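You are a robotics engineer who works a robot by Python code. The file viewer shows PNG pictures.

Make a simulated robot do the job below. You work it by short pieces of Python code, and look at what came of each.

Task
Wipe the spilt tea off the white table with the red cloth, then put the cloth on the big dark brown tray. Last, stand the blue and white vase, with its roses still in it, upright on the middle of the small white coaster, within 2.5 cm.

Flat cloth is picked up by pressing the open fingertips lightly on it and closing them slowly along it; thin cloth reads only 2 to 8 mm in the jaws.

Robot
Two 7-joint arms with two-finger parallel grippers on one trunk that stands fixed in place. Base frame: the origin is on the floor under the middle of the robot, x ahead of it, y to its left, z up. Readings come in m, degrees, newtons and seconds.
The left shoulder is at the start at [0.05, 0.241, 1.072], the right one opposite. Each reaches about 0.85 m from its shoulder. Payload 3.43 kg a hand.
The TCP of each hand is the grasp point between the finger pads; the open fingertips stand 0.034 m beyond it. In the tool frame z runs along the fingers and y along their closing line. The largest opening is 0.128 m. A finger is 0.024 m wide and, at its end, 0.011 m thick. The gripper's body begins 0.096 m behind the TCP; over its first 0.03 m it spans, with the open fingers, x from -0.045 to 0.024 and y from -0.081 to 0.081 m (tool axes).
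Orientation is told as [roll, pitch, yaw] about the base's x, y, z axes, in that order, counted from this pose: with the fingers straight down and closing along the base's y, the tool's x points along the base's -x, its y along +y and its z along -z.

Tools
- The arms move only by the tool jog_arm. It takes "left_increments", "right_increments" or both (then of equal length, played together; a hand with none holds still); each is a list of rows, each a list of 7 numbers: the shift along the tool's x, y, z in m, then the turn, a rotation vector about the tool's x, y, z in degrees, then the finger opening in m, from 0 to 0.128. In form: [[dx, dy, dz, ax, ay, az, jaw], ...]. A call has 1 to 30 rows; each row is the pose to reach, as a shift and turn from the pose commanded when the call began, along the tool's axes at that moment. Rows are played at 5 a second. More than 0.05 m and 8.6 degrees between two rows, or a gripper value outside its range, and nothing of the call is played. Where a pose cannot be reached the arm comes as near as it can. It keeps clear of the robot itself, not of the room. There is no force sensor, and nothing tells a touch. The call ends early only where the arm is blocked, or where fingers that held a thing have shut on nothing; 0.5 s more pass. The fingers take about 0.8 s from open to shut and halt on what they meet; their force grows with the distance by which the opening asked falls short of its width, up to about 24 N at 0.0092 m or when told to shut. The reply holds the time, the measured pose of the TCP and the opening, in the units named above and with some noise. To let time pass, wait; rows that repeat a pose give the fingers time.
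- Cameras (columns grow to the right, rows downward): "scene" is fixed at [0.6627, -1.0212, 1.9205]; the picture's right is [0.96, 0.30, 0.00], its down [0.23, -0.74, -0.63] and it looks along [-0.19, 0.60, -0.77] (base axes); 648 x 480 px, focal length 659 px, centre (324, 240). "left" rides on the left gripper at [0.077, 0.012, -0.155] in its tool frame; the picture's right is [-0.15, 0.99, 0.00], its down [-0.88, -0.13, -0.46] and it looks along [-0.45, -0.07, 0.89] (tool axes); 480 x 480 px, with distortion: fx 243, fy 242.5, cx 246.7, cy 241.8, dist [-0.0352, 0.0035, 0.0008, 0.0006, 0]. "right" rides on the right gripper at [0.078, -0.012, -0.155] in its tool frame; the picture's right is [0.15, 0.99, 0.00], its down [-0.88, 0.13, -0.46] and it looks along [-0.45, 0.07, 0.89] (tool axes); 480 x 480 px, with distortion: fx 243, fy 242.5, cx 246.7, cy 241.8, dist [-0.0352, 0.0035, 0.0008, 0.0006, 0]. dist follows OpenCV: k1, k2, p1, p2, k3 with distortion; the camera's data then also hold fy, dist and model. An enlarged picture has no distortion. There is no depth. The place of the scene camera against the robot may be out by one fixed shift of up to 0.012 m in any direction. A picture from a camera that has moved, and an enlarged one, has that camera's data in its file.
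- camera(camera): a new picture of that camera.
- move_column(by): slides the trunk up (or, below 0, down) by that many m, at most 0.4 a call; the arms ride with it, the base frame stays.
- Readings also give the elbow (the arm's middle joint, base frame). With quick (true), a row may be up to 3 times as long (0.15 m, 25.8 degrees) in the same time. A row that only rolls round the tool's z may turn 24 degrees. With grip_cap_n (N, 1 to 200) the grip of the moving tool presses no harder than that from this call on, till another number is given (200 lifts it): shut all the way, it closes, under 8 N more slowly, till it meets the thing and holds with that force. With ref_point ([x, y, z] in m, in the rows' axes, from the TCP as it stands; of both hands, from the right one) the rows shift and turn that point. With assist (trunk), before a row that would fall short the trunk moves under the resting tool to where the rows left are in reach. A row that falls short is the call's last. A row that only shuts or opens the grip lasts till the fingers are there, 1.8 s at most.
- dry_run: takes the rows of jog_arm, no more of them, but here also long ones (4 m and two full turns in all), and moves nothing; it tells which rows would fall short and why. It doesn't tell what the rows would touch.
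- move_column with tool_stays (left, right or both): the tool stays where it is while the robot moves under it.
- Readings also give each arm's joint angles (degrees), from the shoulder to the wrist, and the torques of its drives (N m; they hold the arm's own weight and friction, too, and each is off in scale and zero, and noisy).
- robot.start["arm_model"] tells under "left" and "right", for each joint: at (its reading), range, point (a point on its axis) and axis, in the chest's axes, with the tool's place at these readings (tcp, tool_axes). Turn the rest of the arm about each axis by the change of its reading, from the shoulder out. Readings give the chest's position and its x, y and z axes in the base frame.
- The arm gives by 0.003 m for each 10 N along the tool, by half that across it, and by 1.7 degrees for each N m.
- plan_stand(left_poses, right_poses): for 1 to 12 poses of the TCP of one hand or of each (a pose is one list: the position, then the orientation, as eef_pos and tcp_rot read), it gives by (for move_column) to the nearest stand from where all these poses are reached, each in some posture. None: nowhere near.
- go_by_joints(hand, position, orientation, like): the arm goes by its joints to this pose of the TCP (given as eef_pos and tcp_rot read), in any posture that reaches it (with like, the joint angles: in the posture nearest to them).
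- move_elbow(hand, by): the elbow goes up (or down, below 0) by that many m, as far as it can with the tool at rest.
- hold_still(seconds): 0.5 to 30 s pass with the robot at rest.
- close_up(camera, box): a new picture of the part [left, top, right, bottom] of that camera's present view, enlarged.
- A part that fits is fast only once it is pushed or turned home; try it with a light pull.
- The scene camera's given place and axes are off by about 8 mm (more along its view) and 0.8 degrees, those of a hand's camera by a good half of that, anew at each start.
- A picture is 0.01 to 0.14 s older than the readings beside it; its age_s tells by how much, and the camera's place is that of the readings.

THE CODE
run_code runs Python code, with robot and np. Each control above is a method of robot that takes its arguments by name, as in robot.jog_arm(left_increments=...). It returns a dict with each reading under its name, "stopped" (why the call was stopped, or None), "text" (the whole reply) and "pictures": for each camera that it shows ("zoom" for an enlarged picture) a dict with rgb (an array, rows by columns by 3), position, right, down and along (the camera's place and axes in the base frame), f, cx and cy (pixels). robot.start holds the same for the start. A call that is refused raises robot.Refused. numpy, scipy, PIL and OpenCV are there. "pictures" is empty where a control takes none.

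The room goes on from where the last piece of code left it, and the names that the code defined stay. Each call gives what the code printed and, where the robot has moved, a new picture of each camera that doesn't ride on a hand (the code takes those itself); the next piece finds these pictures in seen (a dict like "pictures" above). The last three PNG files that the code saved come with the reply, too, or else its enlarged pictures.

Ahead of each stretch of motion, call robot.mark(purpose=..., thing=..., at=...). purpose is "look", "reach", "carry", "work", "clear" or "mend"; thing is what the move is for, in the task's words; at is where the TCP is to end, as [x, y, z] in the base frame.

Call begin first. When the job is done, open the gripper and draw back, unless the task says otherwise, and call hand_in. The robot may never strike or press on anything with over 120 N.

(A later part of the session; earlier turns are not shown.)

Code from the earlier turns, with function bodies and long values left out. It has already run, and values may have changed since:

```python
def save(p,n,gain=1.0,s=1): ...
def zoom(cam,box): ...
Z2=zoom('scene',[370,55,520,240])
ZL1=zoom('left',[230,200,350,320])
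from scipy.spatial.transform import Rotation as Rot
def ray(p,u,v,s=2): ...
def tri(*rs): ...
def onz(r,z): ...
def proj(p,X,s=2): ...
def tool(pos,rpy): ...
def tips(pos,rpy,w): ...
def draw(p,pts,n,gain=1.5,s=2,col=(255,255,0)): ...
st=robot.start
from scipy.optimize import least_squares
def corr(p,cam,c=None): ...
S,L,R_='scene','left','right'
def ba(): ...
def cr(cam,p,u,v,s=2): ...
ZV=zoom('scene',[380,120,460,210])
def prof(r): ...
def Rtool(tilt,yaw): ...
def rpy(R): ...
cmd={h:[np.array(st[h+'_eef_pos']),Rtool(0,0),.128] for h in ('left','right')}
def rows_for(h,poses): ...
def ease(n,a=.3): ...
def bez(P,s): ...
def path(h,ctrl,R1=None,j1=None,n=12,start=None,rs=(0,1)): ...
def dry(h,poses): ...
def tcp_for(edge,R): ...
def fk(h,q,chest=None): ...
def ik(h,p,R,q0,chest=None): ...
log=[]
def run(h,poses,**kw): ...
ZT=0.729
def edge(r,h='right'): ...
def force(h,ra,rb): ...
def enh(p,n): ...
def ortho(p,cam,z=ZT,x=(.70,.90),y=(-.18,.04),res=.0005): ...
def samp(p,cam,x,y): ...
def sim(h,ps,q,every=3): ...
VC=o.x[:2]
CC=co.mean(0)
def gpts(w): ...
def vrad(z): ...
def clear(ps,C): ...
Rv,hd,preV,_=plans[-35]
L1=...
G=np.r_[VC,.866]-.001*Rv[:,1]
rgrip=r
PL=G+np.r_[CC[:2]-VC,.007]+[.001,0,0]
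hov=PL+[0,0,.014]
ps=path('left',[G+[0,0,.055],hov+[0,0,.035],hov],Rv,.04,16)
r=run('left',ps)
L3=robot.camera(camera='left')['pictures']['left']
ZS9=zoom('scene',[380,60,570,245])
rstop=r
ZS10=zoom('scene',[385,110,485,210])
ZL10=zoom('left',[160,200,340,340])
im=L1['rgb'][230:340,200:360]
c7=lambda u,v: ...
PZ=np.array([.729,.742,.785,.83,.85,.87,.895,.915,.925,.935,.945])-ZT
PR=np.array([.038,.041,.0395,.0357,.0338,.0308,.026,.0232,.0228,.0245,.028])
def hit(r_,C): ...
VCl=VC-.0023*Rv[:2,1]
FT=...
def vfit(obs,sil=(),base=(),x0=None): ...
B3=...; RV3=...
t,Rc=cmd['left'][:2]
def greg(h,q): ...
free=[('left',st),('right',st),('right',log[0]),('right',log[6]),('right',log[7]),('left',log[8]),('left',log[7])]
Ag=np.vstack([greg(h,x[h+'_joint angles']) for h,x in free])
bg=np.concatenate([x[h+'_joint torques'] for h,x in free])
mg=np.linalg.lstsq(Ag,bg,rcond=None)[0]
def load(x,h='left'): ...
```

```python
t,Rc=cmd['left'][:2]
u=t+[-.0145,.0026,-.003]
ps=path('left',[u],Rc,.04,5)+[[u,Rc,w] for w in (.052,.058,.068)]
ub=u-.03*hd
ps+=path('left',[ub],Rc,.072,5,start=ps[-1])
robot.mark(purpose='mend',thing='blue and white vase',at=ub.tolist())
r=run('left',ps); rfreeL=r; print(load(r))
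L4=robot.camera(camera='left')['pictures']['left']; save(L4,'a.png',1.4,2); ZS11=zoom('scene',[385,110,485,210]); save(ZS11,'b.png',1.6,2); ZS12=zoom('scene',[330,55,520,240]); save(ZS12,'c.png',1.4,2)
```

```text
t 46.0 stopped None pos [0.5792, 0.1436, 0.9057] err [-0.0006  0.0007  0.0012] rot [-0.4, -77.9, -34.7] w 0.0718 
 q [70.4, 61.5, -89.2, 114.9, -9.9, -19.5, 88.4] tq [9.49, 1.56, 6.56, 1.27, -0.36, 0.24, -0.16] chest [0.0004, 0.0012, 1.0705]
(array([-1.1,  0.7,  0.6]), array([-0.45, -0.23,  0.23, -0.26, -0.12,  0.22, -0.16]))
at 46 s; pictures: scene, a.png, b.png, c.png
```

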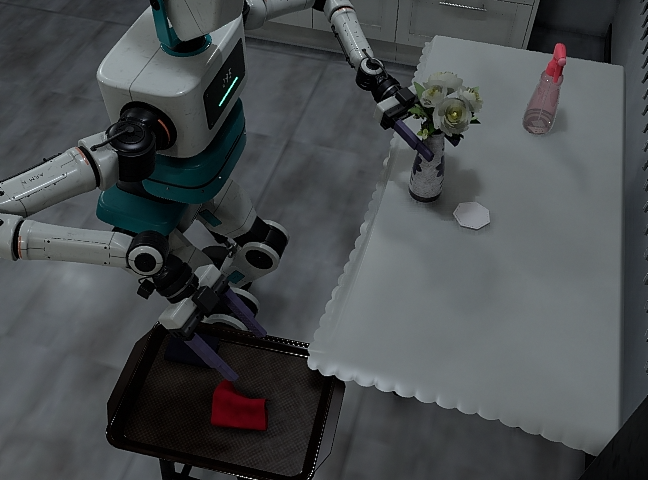

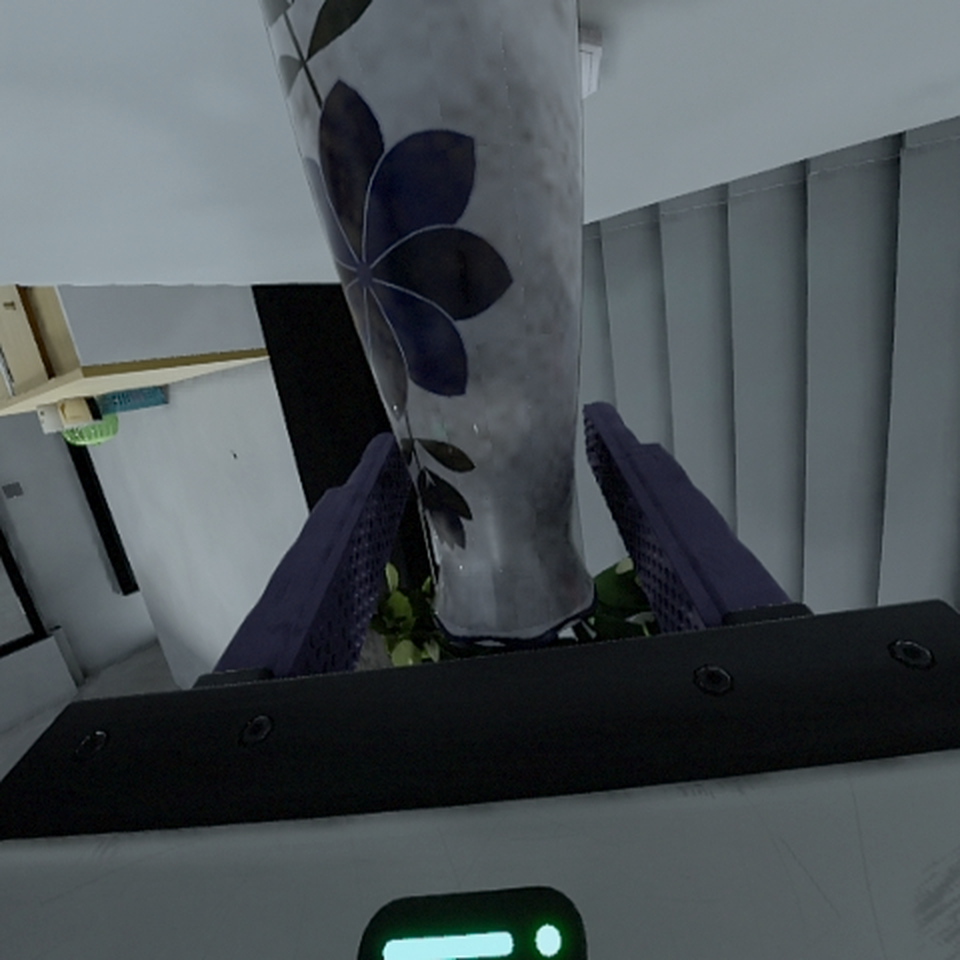

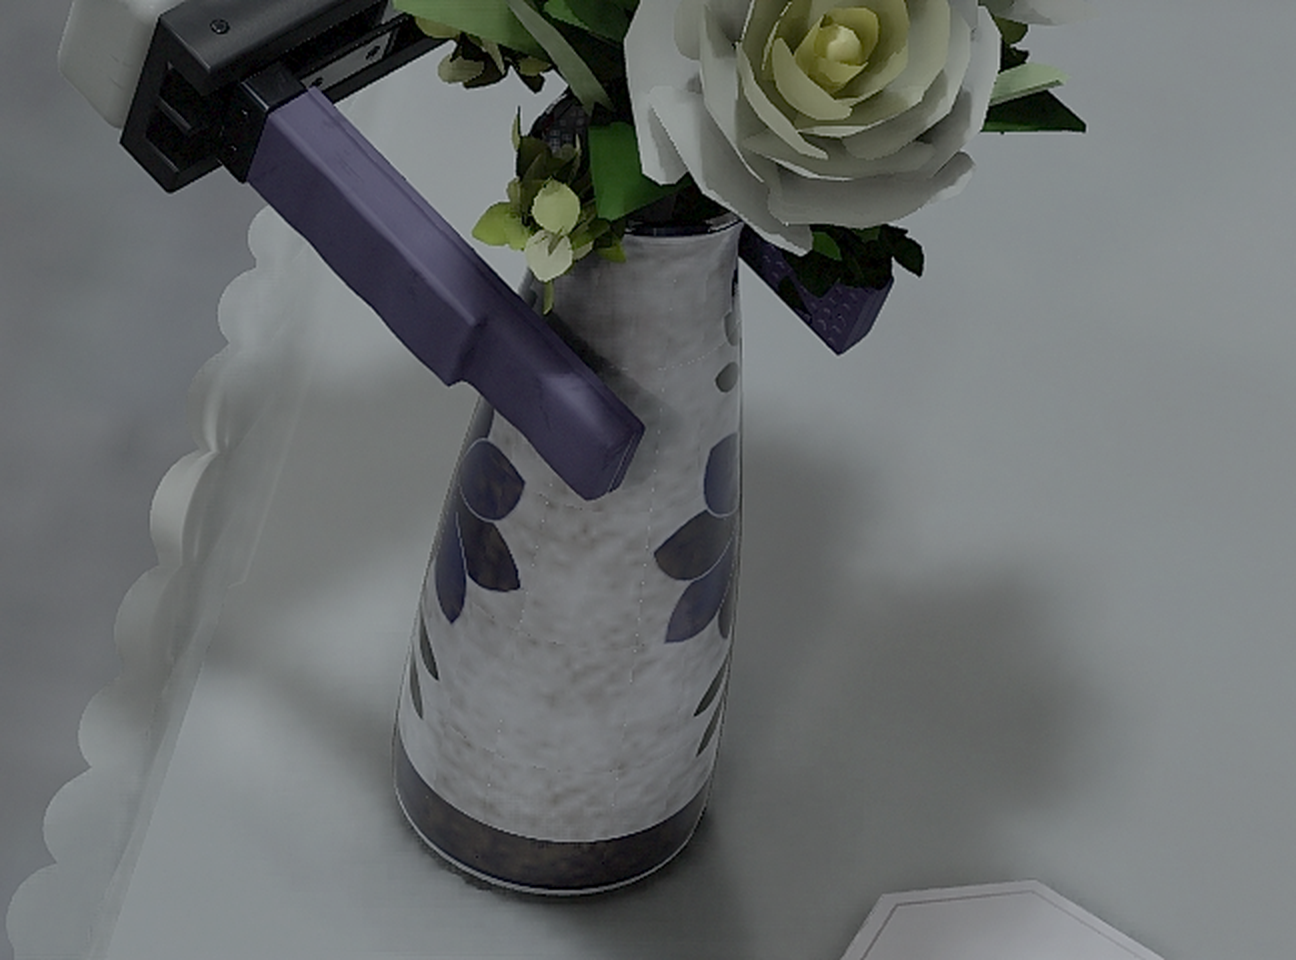

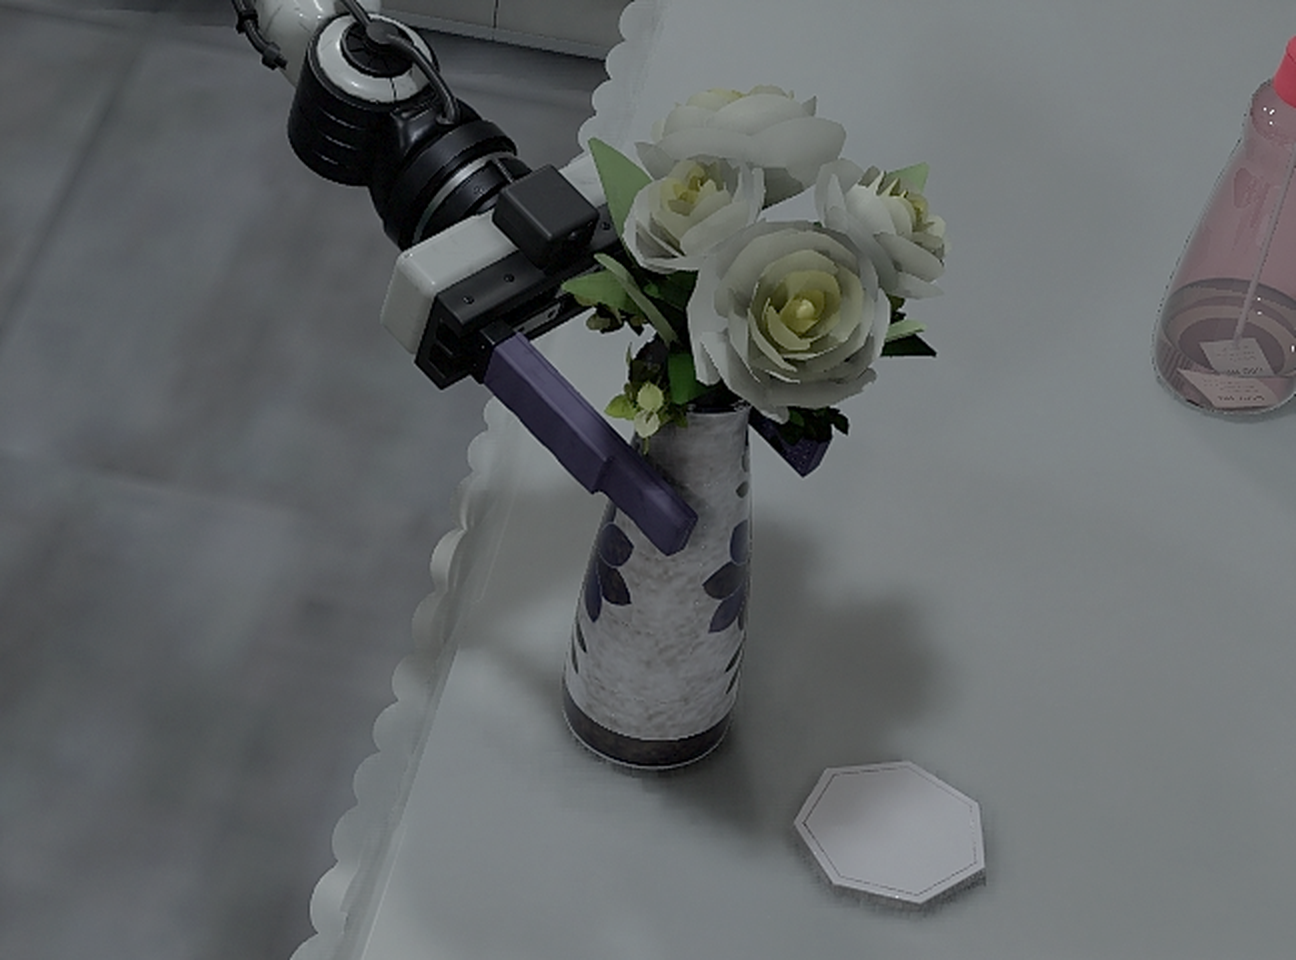

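```python
B4,RV4=vfit([(L,L4,'c',363,273),(L,L4,'A',474,137),(L,L4,'B',513,280),(L,L4,'C',466,394),(L,L4,'l',475,468),(L,L4,'lo',338,79),(S,ZS11,'D',453,623),(S,ZS11,'E',520,590),(S,ZS11,'F',525,483),(S,ZS11,'G',653,553),(S,ZS11,'H',665,641)],
 [(S,ZS11,395,720),(S,ZS11,432,550),(S,ZS11,478,410),(S,ZS11,718,760),(S,ZS11,738,580),(S,ZS11,743,380),(L,L4,264,20),(L,L4,335,270),(L,L4,392,428),(L,L4,581,110),(L,L4,582,350)],
 [(S,ZS11,412,832),(S,ZS11,470,877),(S,ZS11,560,896),(S,ZS11,640,880),(S,ZS11,688,845)])
ZL11=zoom('left',[170,210,340,340]); save(ZL11,'a.png',1.8,2)
VC0=VC.copy(); VC=B4[:2]
print([prof(cr(L,L4,*a)) for a in [(410,475),(425,520),(436,560),(437,590),(433,612)]])
print([prof(cr(L,L4,*a)) for a in [(578,440),(576,490),(578,530),(587,565),(596,595)]])
print('bud',tri(cr(S,ZS11,548,312),cr(L,L4,388,563)))
```

```text
base [0.5764 0.1443 0.7305] axis [0.0004 0.0008 1.    ] tilt 0.1 dir 64.0 spin 5.9 lowest 0.7305 rms 0.38
[(np.float64(0.898), -0.0265), (np.float64(0.913), -0.0247), (np.float64(0.928), -0.0237), (np.float64(0.939), -0.0254), (np.float64(0.946), -0.0282)]
[(np.float64(0.895), 0.0278), (np.float64(0.911), 0.0255), (np.float64(0.925), 0.0247), (np.float64(0.938), 0.0264), (np.float64(0.949), 0.0283)]
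bud (array([0.5616, 0.0976, 0.9341]), array([0.0014, 0.0014]))
at 46 s; pictures: a.png
```

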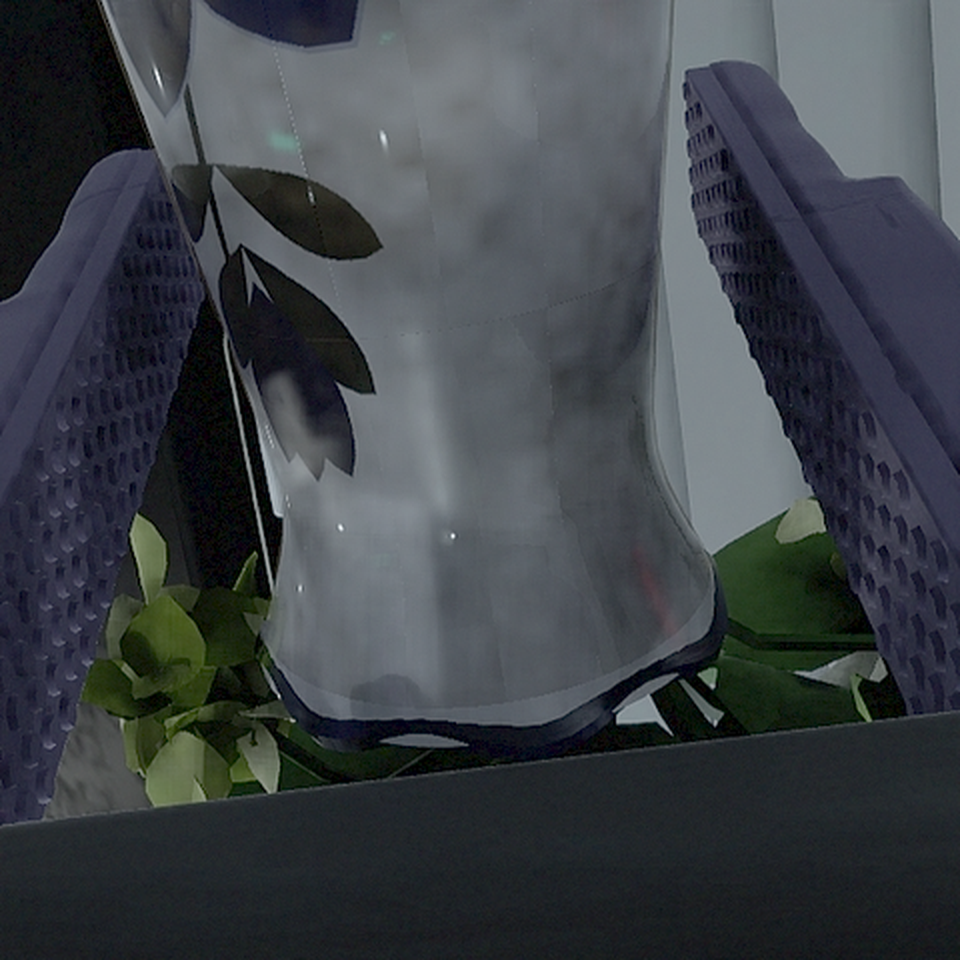

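```python
Rn=Rtool(84,-35); N=np.r_[VC,.923]-.011*Rn[:,2]+[.0005,-.0007,-.0005]
ps=path('left',[(cmd['left'][0]+N)/2-.005*hd,N],Rn,.061,5)+[[N,Rn,w] for w in (.054,.048,.042,0)]
PLn=N+np.r_[CC[:2]-VC,.007]
d=dry('left',ps+[[N+[0,0,.03],Rn,0],[PLn+[0,0,.02],Rn,0],[PLn,Rn,0],[PLn-.13*hd,Rn,.08]])
if 'every row' in d['text']:
    robot.mark(purpose='mend',thing='blue and white vase',at=N.tolist())
    r=run('left',ps); rg2=r; print(load(r)); L5=robot.camera(camera='left')['pictures']['left']
    if .04<r['left_width']<.055:
        robot.mark(purpose='carry',thing='blue and white vase',at=(N+[0,0,.024]).tolist())
        r=run('left',path('left',[N+[0,0,.024]],Rn,0,6)); rl2=r; print(load(r))
    L6=robot.camera(camera='left')['pictures']['left']; save(np.hstack([L5['rgb'],L6['rgb']]),'a.png',1.4,2); ZS13=zoom('scene',[385,110,485,210]); save(ZS13,'b.png',1.6,2); ZS14=zoom('scene',[330,55,520,240]); save(ZS14,'c.png',1.4,2)
```

```text
every row is in reach
t 48.8 stopped None pos [0.5683, 0.1506, 0.9245] err [0.0003 0.0007 0.0009] rot [1.0, -83.9, -35.8] w 0.0517 
 q [58.8, 64.0, -77.4, 117.6, -22.5, -18.5, 95.5] tq [8.75, 2.22, 6.14, 2.1, -0.28, 0.4, -0.06] chest [0.0005, 0.0013, 1.0705]
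(array([-0.8,  1.5,  0.7]), array([-0.48, -0.7 , -0.04,  0.14, -0.05,  0.47, -0.06]))
t 50.5 stopped None pos [0.5687, 0.1505, 0.9491] err [0.0007 0.0006 0.0015] rot [-0.6, -83.9, -34.4] w 0.0517 
 q [65.3, 65.3, -80.6, 119.5, -15.0, -19.2, 91.8] tq [11.05, 2.7, 7.76, 1.78, -0.61, 0.21, -0.19] chest [0.0008, 0.0013, 1.0705]
(array([ 0.6, -0.8, -3.3]), array([ 1.79,  0.32,  1.51,  0.2 , -0.37,  0.23, -0.19]))
at 50 s; pictures: scene, a.png, b.png, c.png
```

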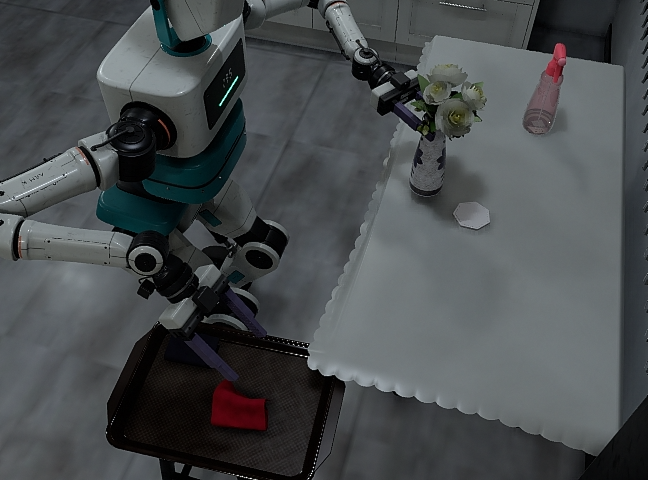

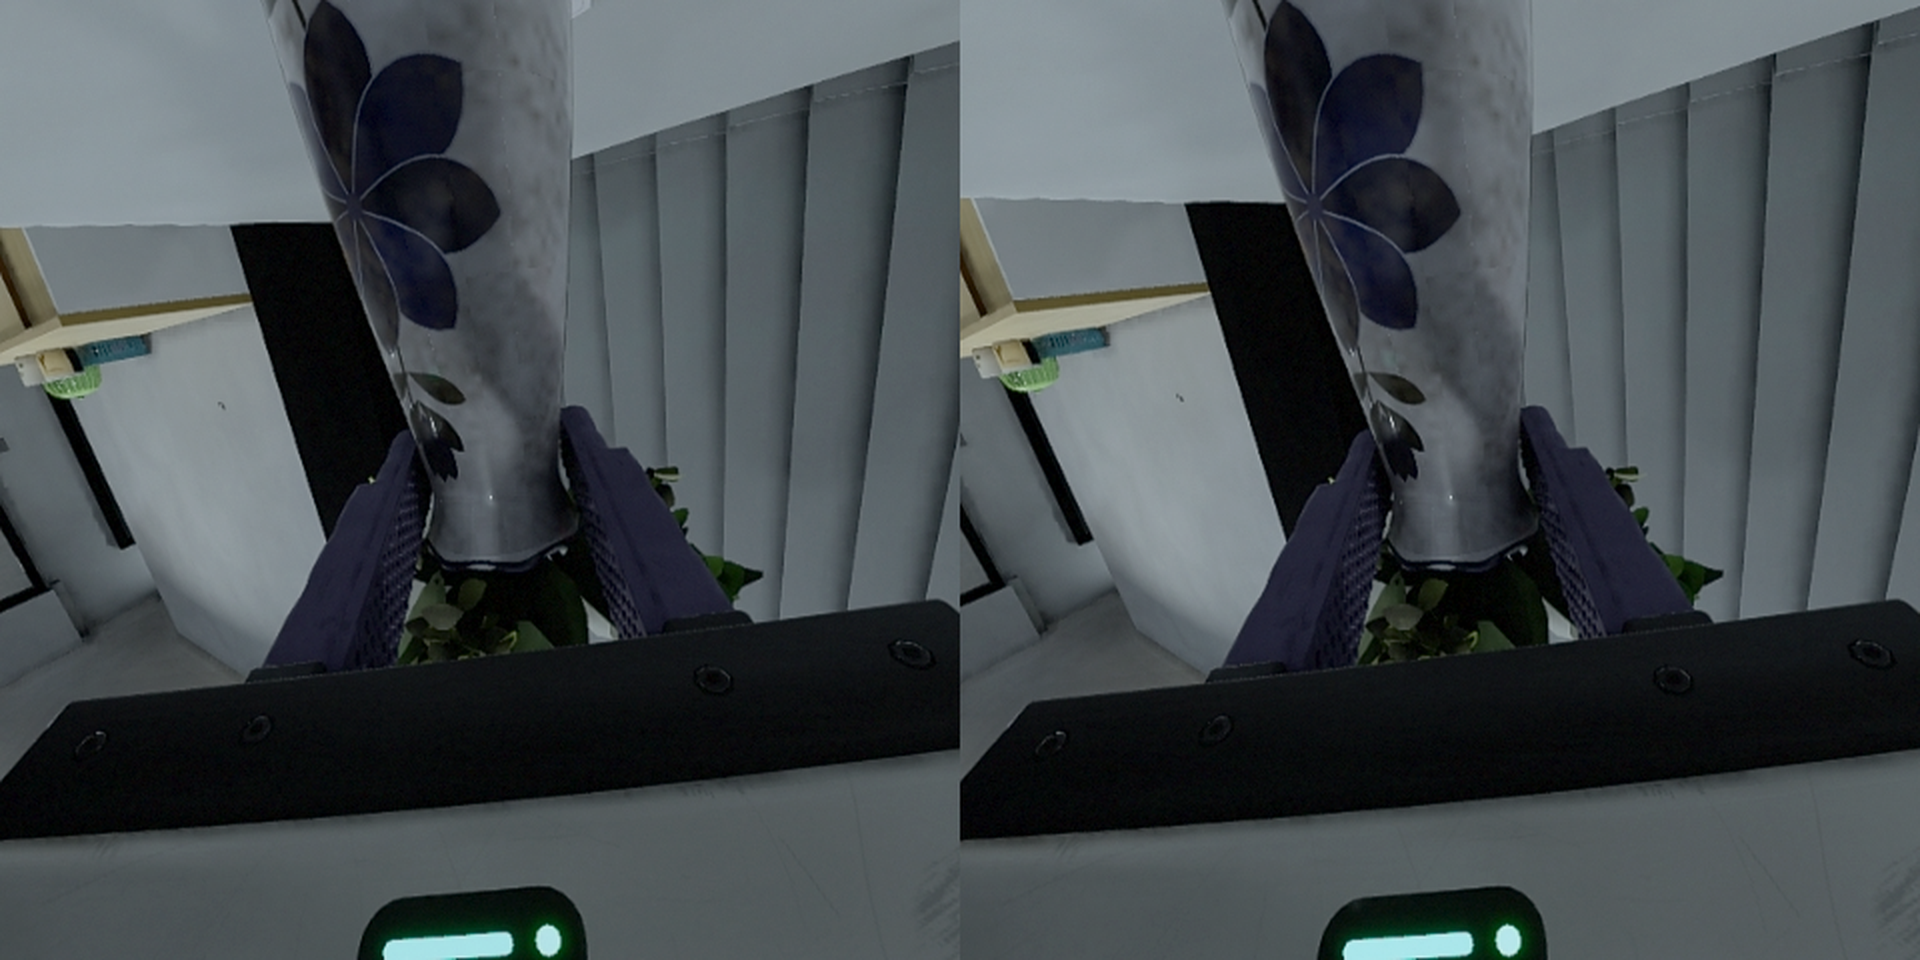

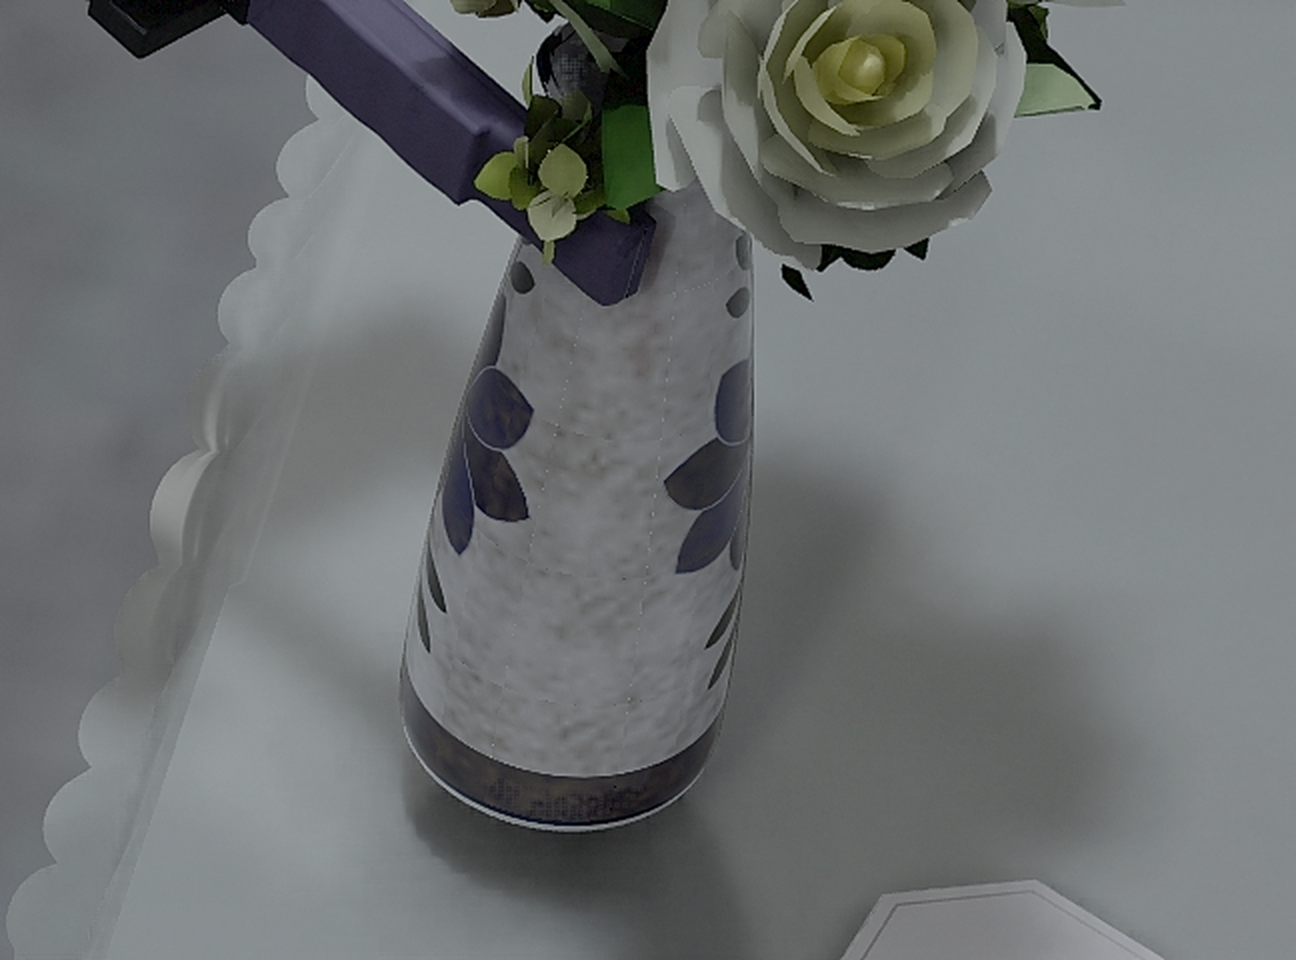

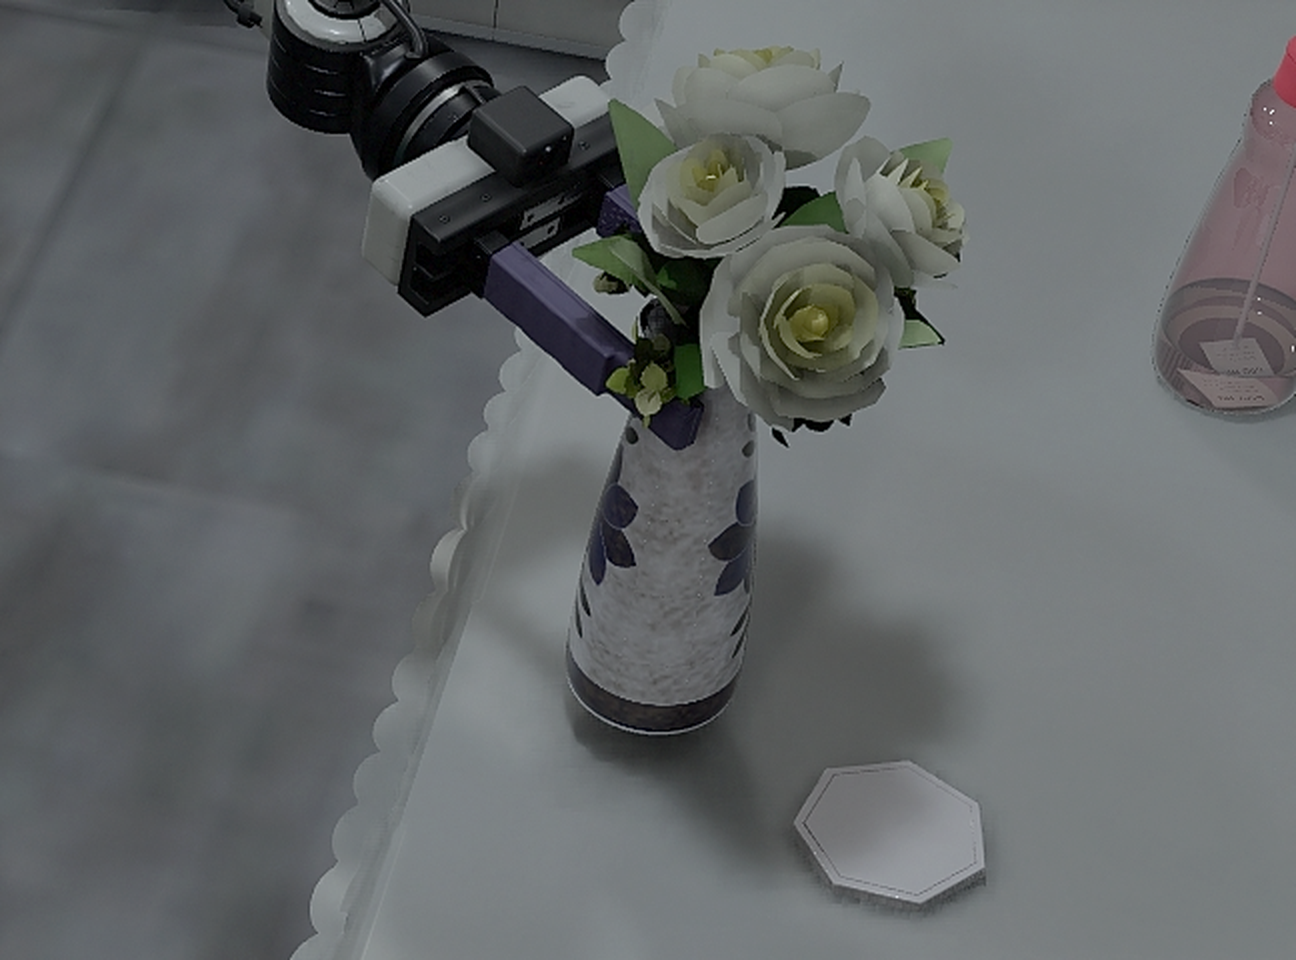

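```python
save(zoom('left',[170,210,390,340]),'a.png',2.2,2); ZS15=zoom('scene',[400,55,500,160]); save(ZS15,'b.png',2.0,2)
RR=robot.camera(camera='right')['pictures']['right']
# bouquet pose from scene features
BF=[((460,380),tri(cr(S,Z2,460,380),cr(L,ZL1,397,750))[0]),((382,277),tri(cr(S,Z2,382,277),cr(L,ZL1,230,943))[0]),((393,238),tri(cr(S,Z2,393,238),cr(L,ZL1,770,745))[0])]
print(BF)
print(tri(cr(S,Z2,463,436),cr(L,L1,423,570)), tri(cr(S,ZS13,548,265),cr(L,L6,372,480)))
```

```text
[((460, 380), array([0.5213, 0.104 , 0.9584])), ((382, 277), array([0.4869, 0.0834, 1.0218])), ((393, 238), array([0.4836, 0.1348, 1.0048]))]
(array([0.526 , 0.0994, 0.9311]), array([0.0008, 0.0008])) (array([0.56  , 0.0934, 0.9509]), array([0.0008, 0.0008]))
at 50 s; pictures: a.png, b.png
```

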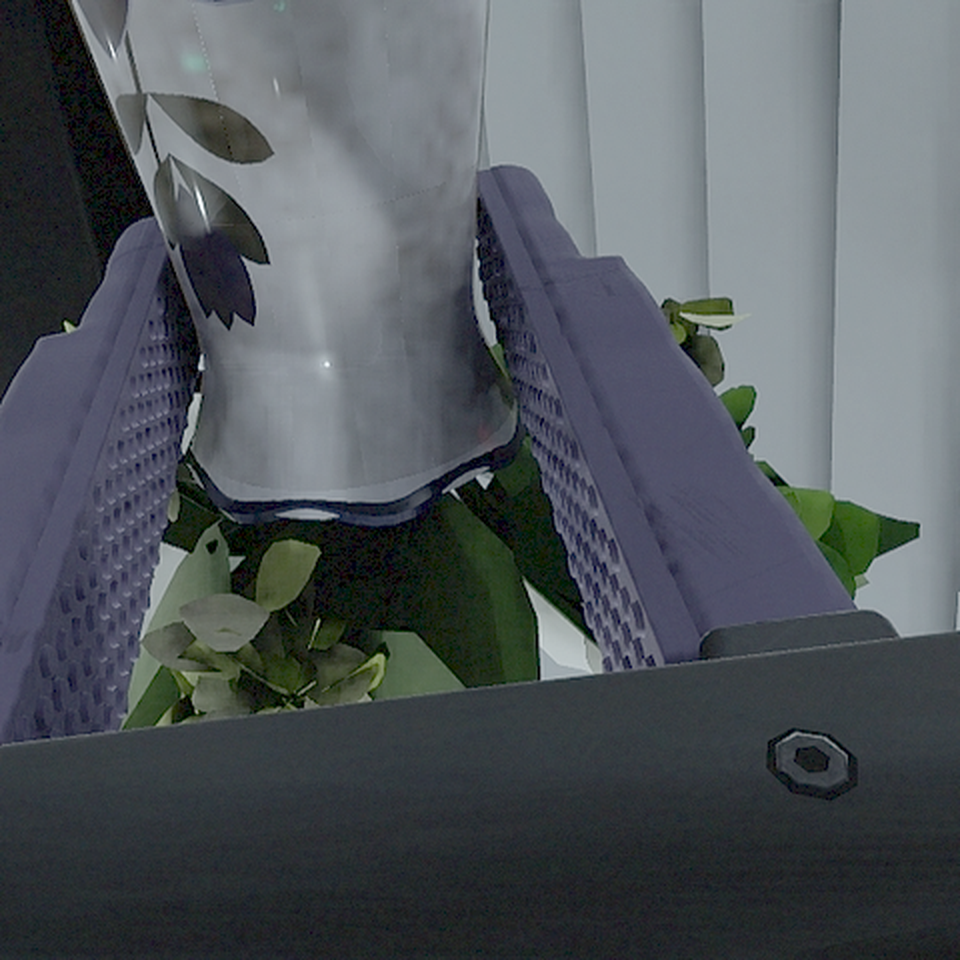

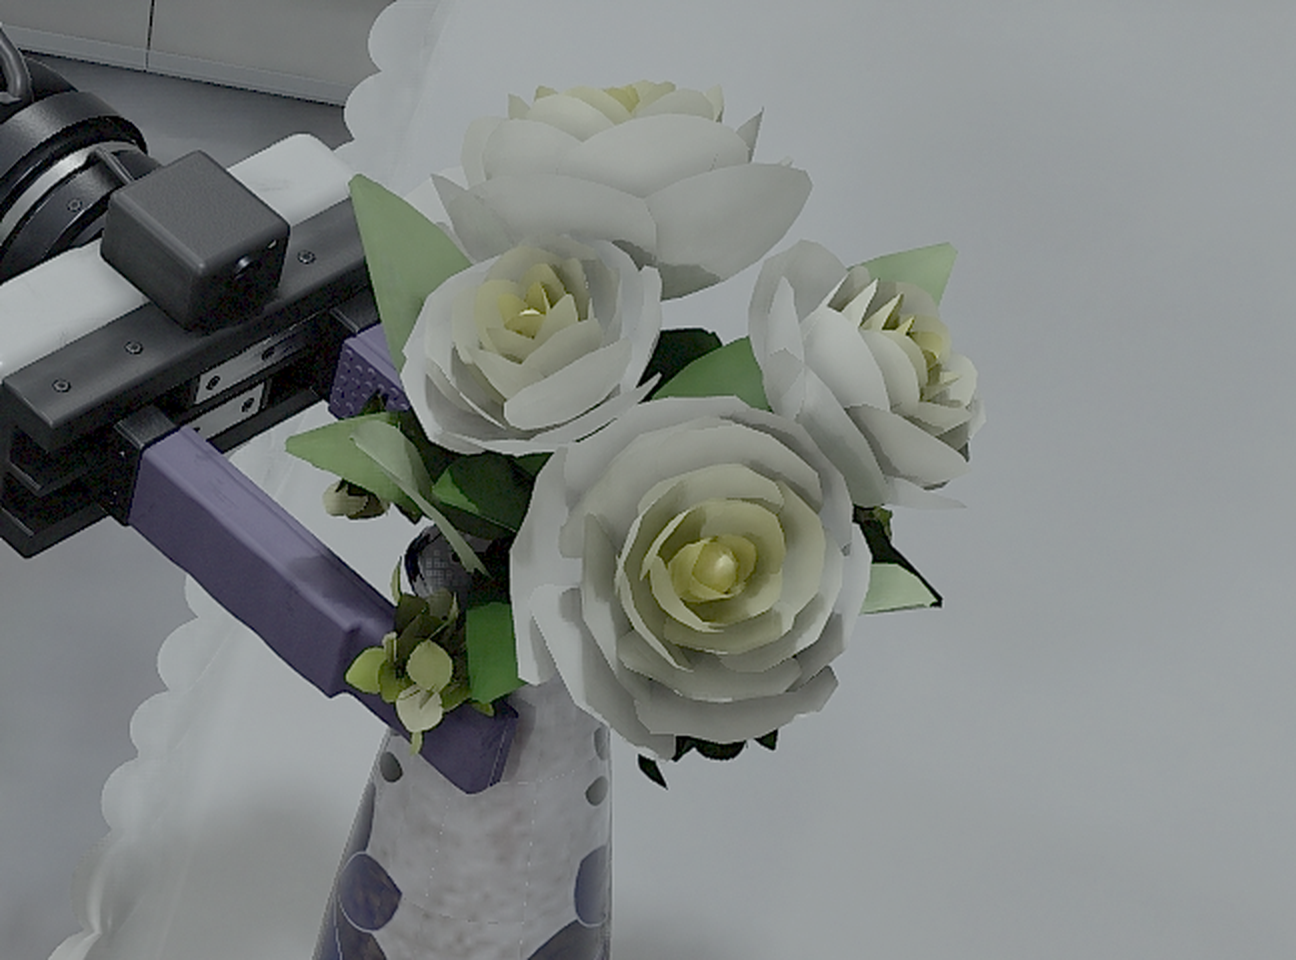

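```python
B6,RV6=vfit([(L,L6,'c',354,208),(L,L6,'A',462,61),(L,L6,'B',501,211),(L,L6,'C',456,327),(L,L6,'l',467,402),(S,ZS13,'D',461,555),(S,ZS13,'E',529,519),(S,ZS13,'F',534,410),(S,ZS13,'G',664,482),(S,ZS13,'H',676,573)],
 [(S,ZS13,402,660),(S,ZS13,440,480),(S,ZS13,490,320),(S,ZS13,728,690),(S,ZS13,748,520),(S,ZS13,754,310)],
 [(S,ZS13,420,768),(S,ZS13,480,814),(S,ZS13,570,832),(S,ZS13,650,815),(S,ZS13,696,780)])
cur=cmd['left'][0]
PLn=np.r_[cur[:2]+CC[:2]-B6[:2],N[2]+.007-.001]
ps=path('left',[cur+.5*(PLn-cur)*[1,1,0]+[0,0,.004],PLn+[0,0,.026],PLn+[0,0,.02],PLn],Rn,0,18)
print(np.array([p_[0]-PLn for p_ in ps])[-8:])
robot.mark(purpose='carry',thing='blue and white vase',at=PLn.tolist())
r=run('left',ps); print(load(r))
L7=robot.camera(camera='left')['pictures']['left']; save(L7,'a.png',1.4,2); ZS16=zoom('scene',[425,135,525,235]); save(ZS16,'b.png',1.6,2); ZS17=zoom('scene',[380,60,570,245]); save(ZS17,'c.png',1.4,2)
```

```text
base [0.5757 0.1436 0.7549] axis [ 0.0007 -0.0017  1.    ] tilt 0.1 dir -67.0 spin 6.4 lowest 0.7548 rms 0.27
[[-0.0344  0.0123  0.0219]
 [-0.0234  0.0084  0.0214]
 [-0.0127  0.0046  0.0197]
 [-0.0044  0.0016  0.0159]
 [-0.0007  0.0002  0.0097]
 [-0.      0.      0.0043]
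 [-0.      0.      0.0011]
 [ 0.      0.      0.    ]]
t 54.4 stopped None pos [0.6942, 0.105, 0.9315] err [ 0.0008 -0.0001  0.0019] rot [-0.7, -84.0, -34.2] w 0.0517 
 q [69.2, 42.6, -80.8, 88.1, -12.3, -10.0, 88.4] tq [12.21, 0.1, 6.36, 1.11, -0.26, 0.35, -0.19] chest [-0.0011, 0.0008, 1.0731]
(array([-3.5,  2.5,  2.1]), array([-1.17, -1.09, -0.4 , -0.47, -0.13,  0.33, -0.19]))
at 54 s; pictures: scene, a.png, b.png, c.png
```

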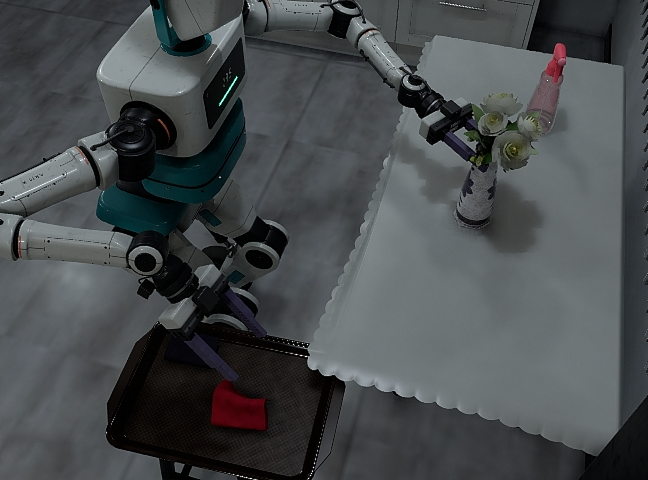

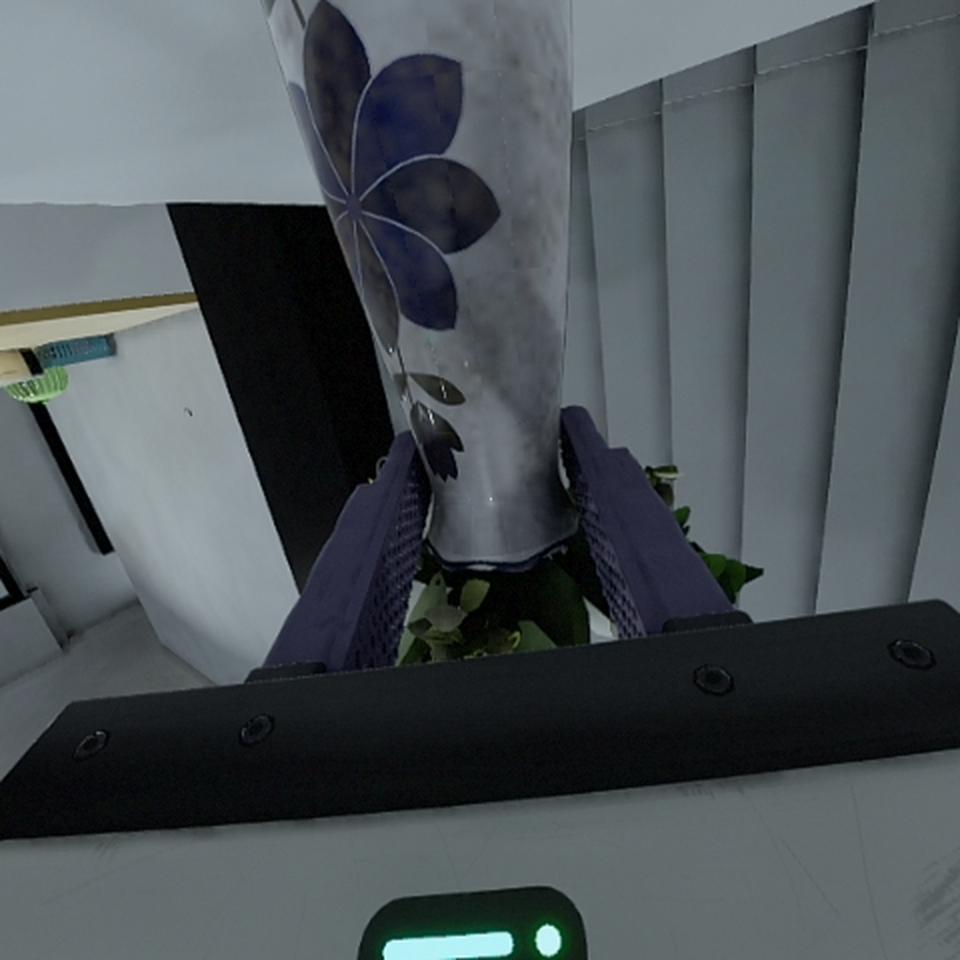

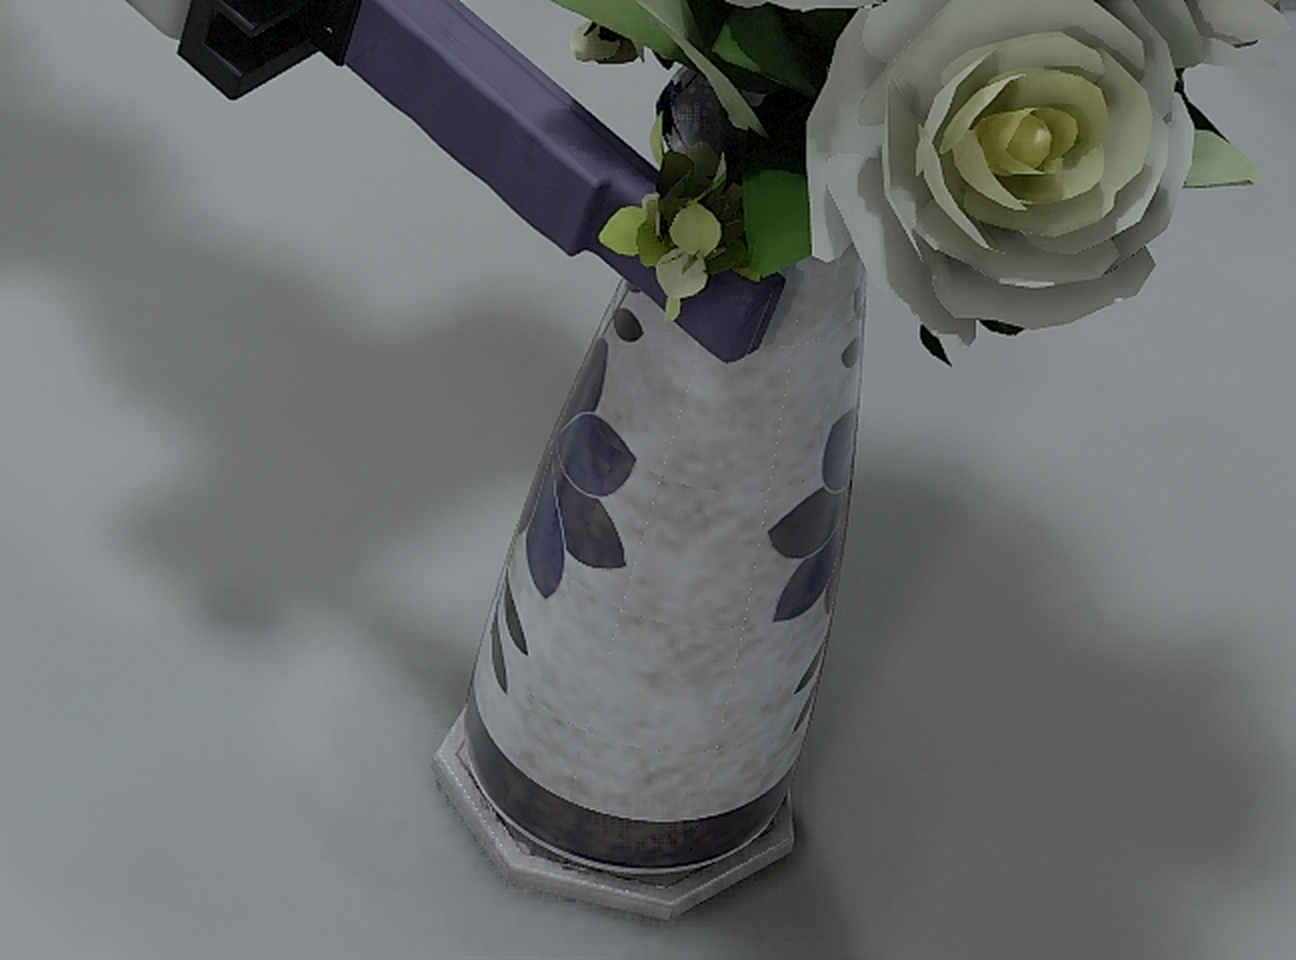

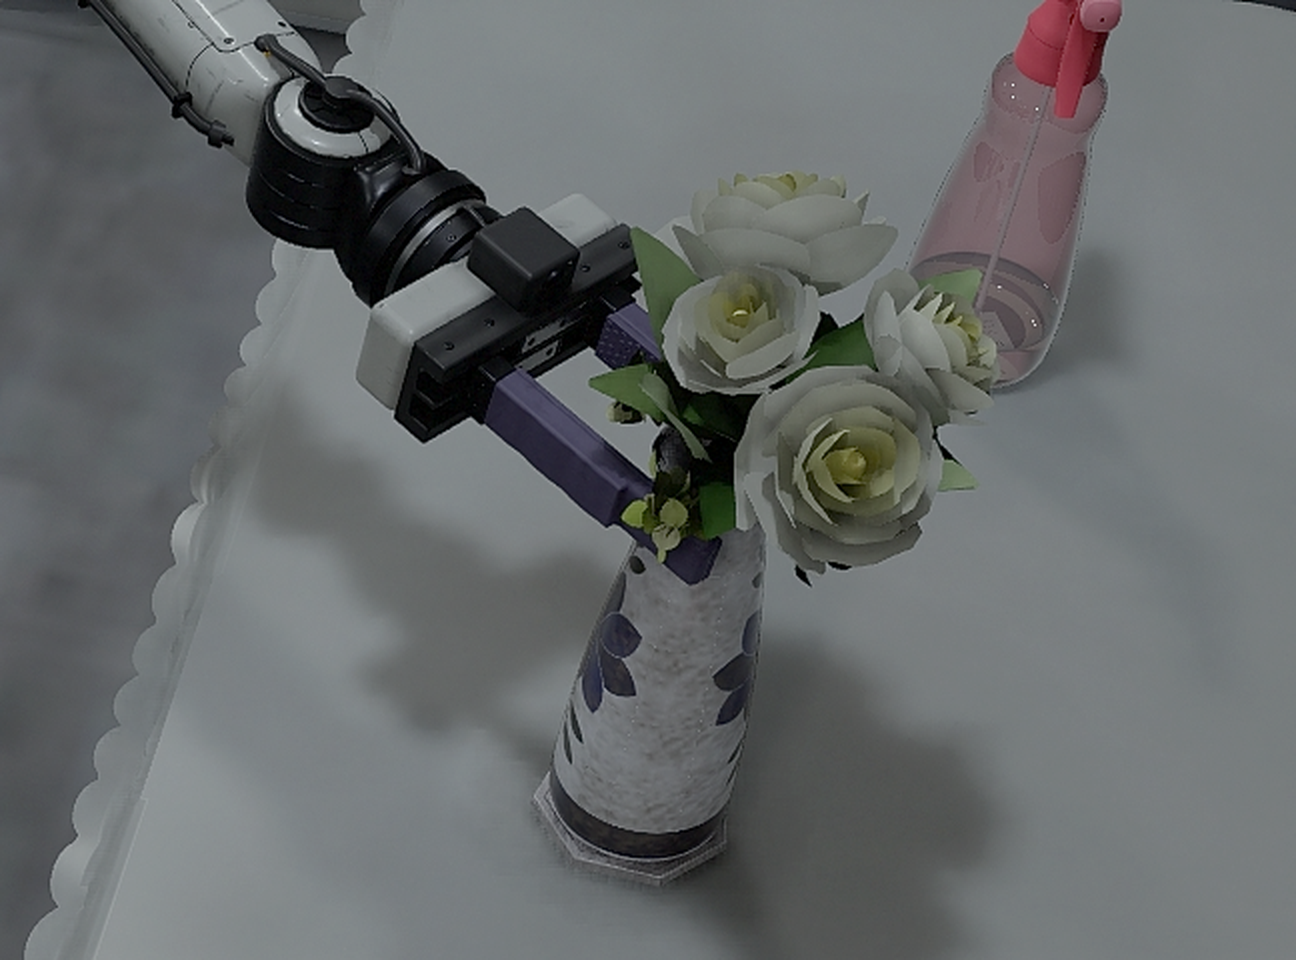

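```python
ps=[[PLn,Rn,.056],[PLn,Rn,.063],[PLn-[0,0,.001],Rn,.063]]
end=PLn-.15*hd+[0,0,-.004]
p2=path('left',[PLn-.03*hd+[0,0,-.012],end],Rn,.063,11,start=ps[-1])
for x in p2:
    s=(PLn-x[0])@hd; x[2]=float(np.interp(s,[.055,.14],[.063,.11]))
robot.mark(purpose='clear',thing='blue and white vase',at=end.tolist())
r=run('left',ps+p2)
L8=robot.camera(camera='left')['pictures']['left']; save(L8,'a.png',1.4,2); ZS18=zoom('scene',[425,135,525,235]); save(ZS18,'b.png',1.6,2); ZS19=zoom('scene',[380,70,600,340]); save(ZS19,'c.png',1.4,2)
```

```text
t 58.7 stopped None pos [0.5723, 0.1917, 0.9273] err [0.0018 0.0006 0.0017] rot [-0.5, -83.8, -34.4] w 0.1088 
 q [51.2, 68.6, -67.6, 115.3, -21.8, -10.1, 94.8] tq [8.16, 4.25, 6.61, 1.61, -0.28, 0.14, -0.11] chest [-0.0005, 0.0001, 1.0702]
at 59 s; pictures: scene, a.png, b.png, c.png
```

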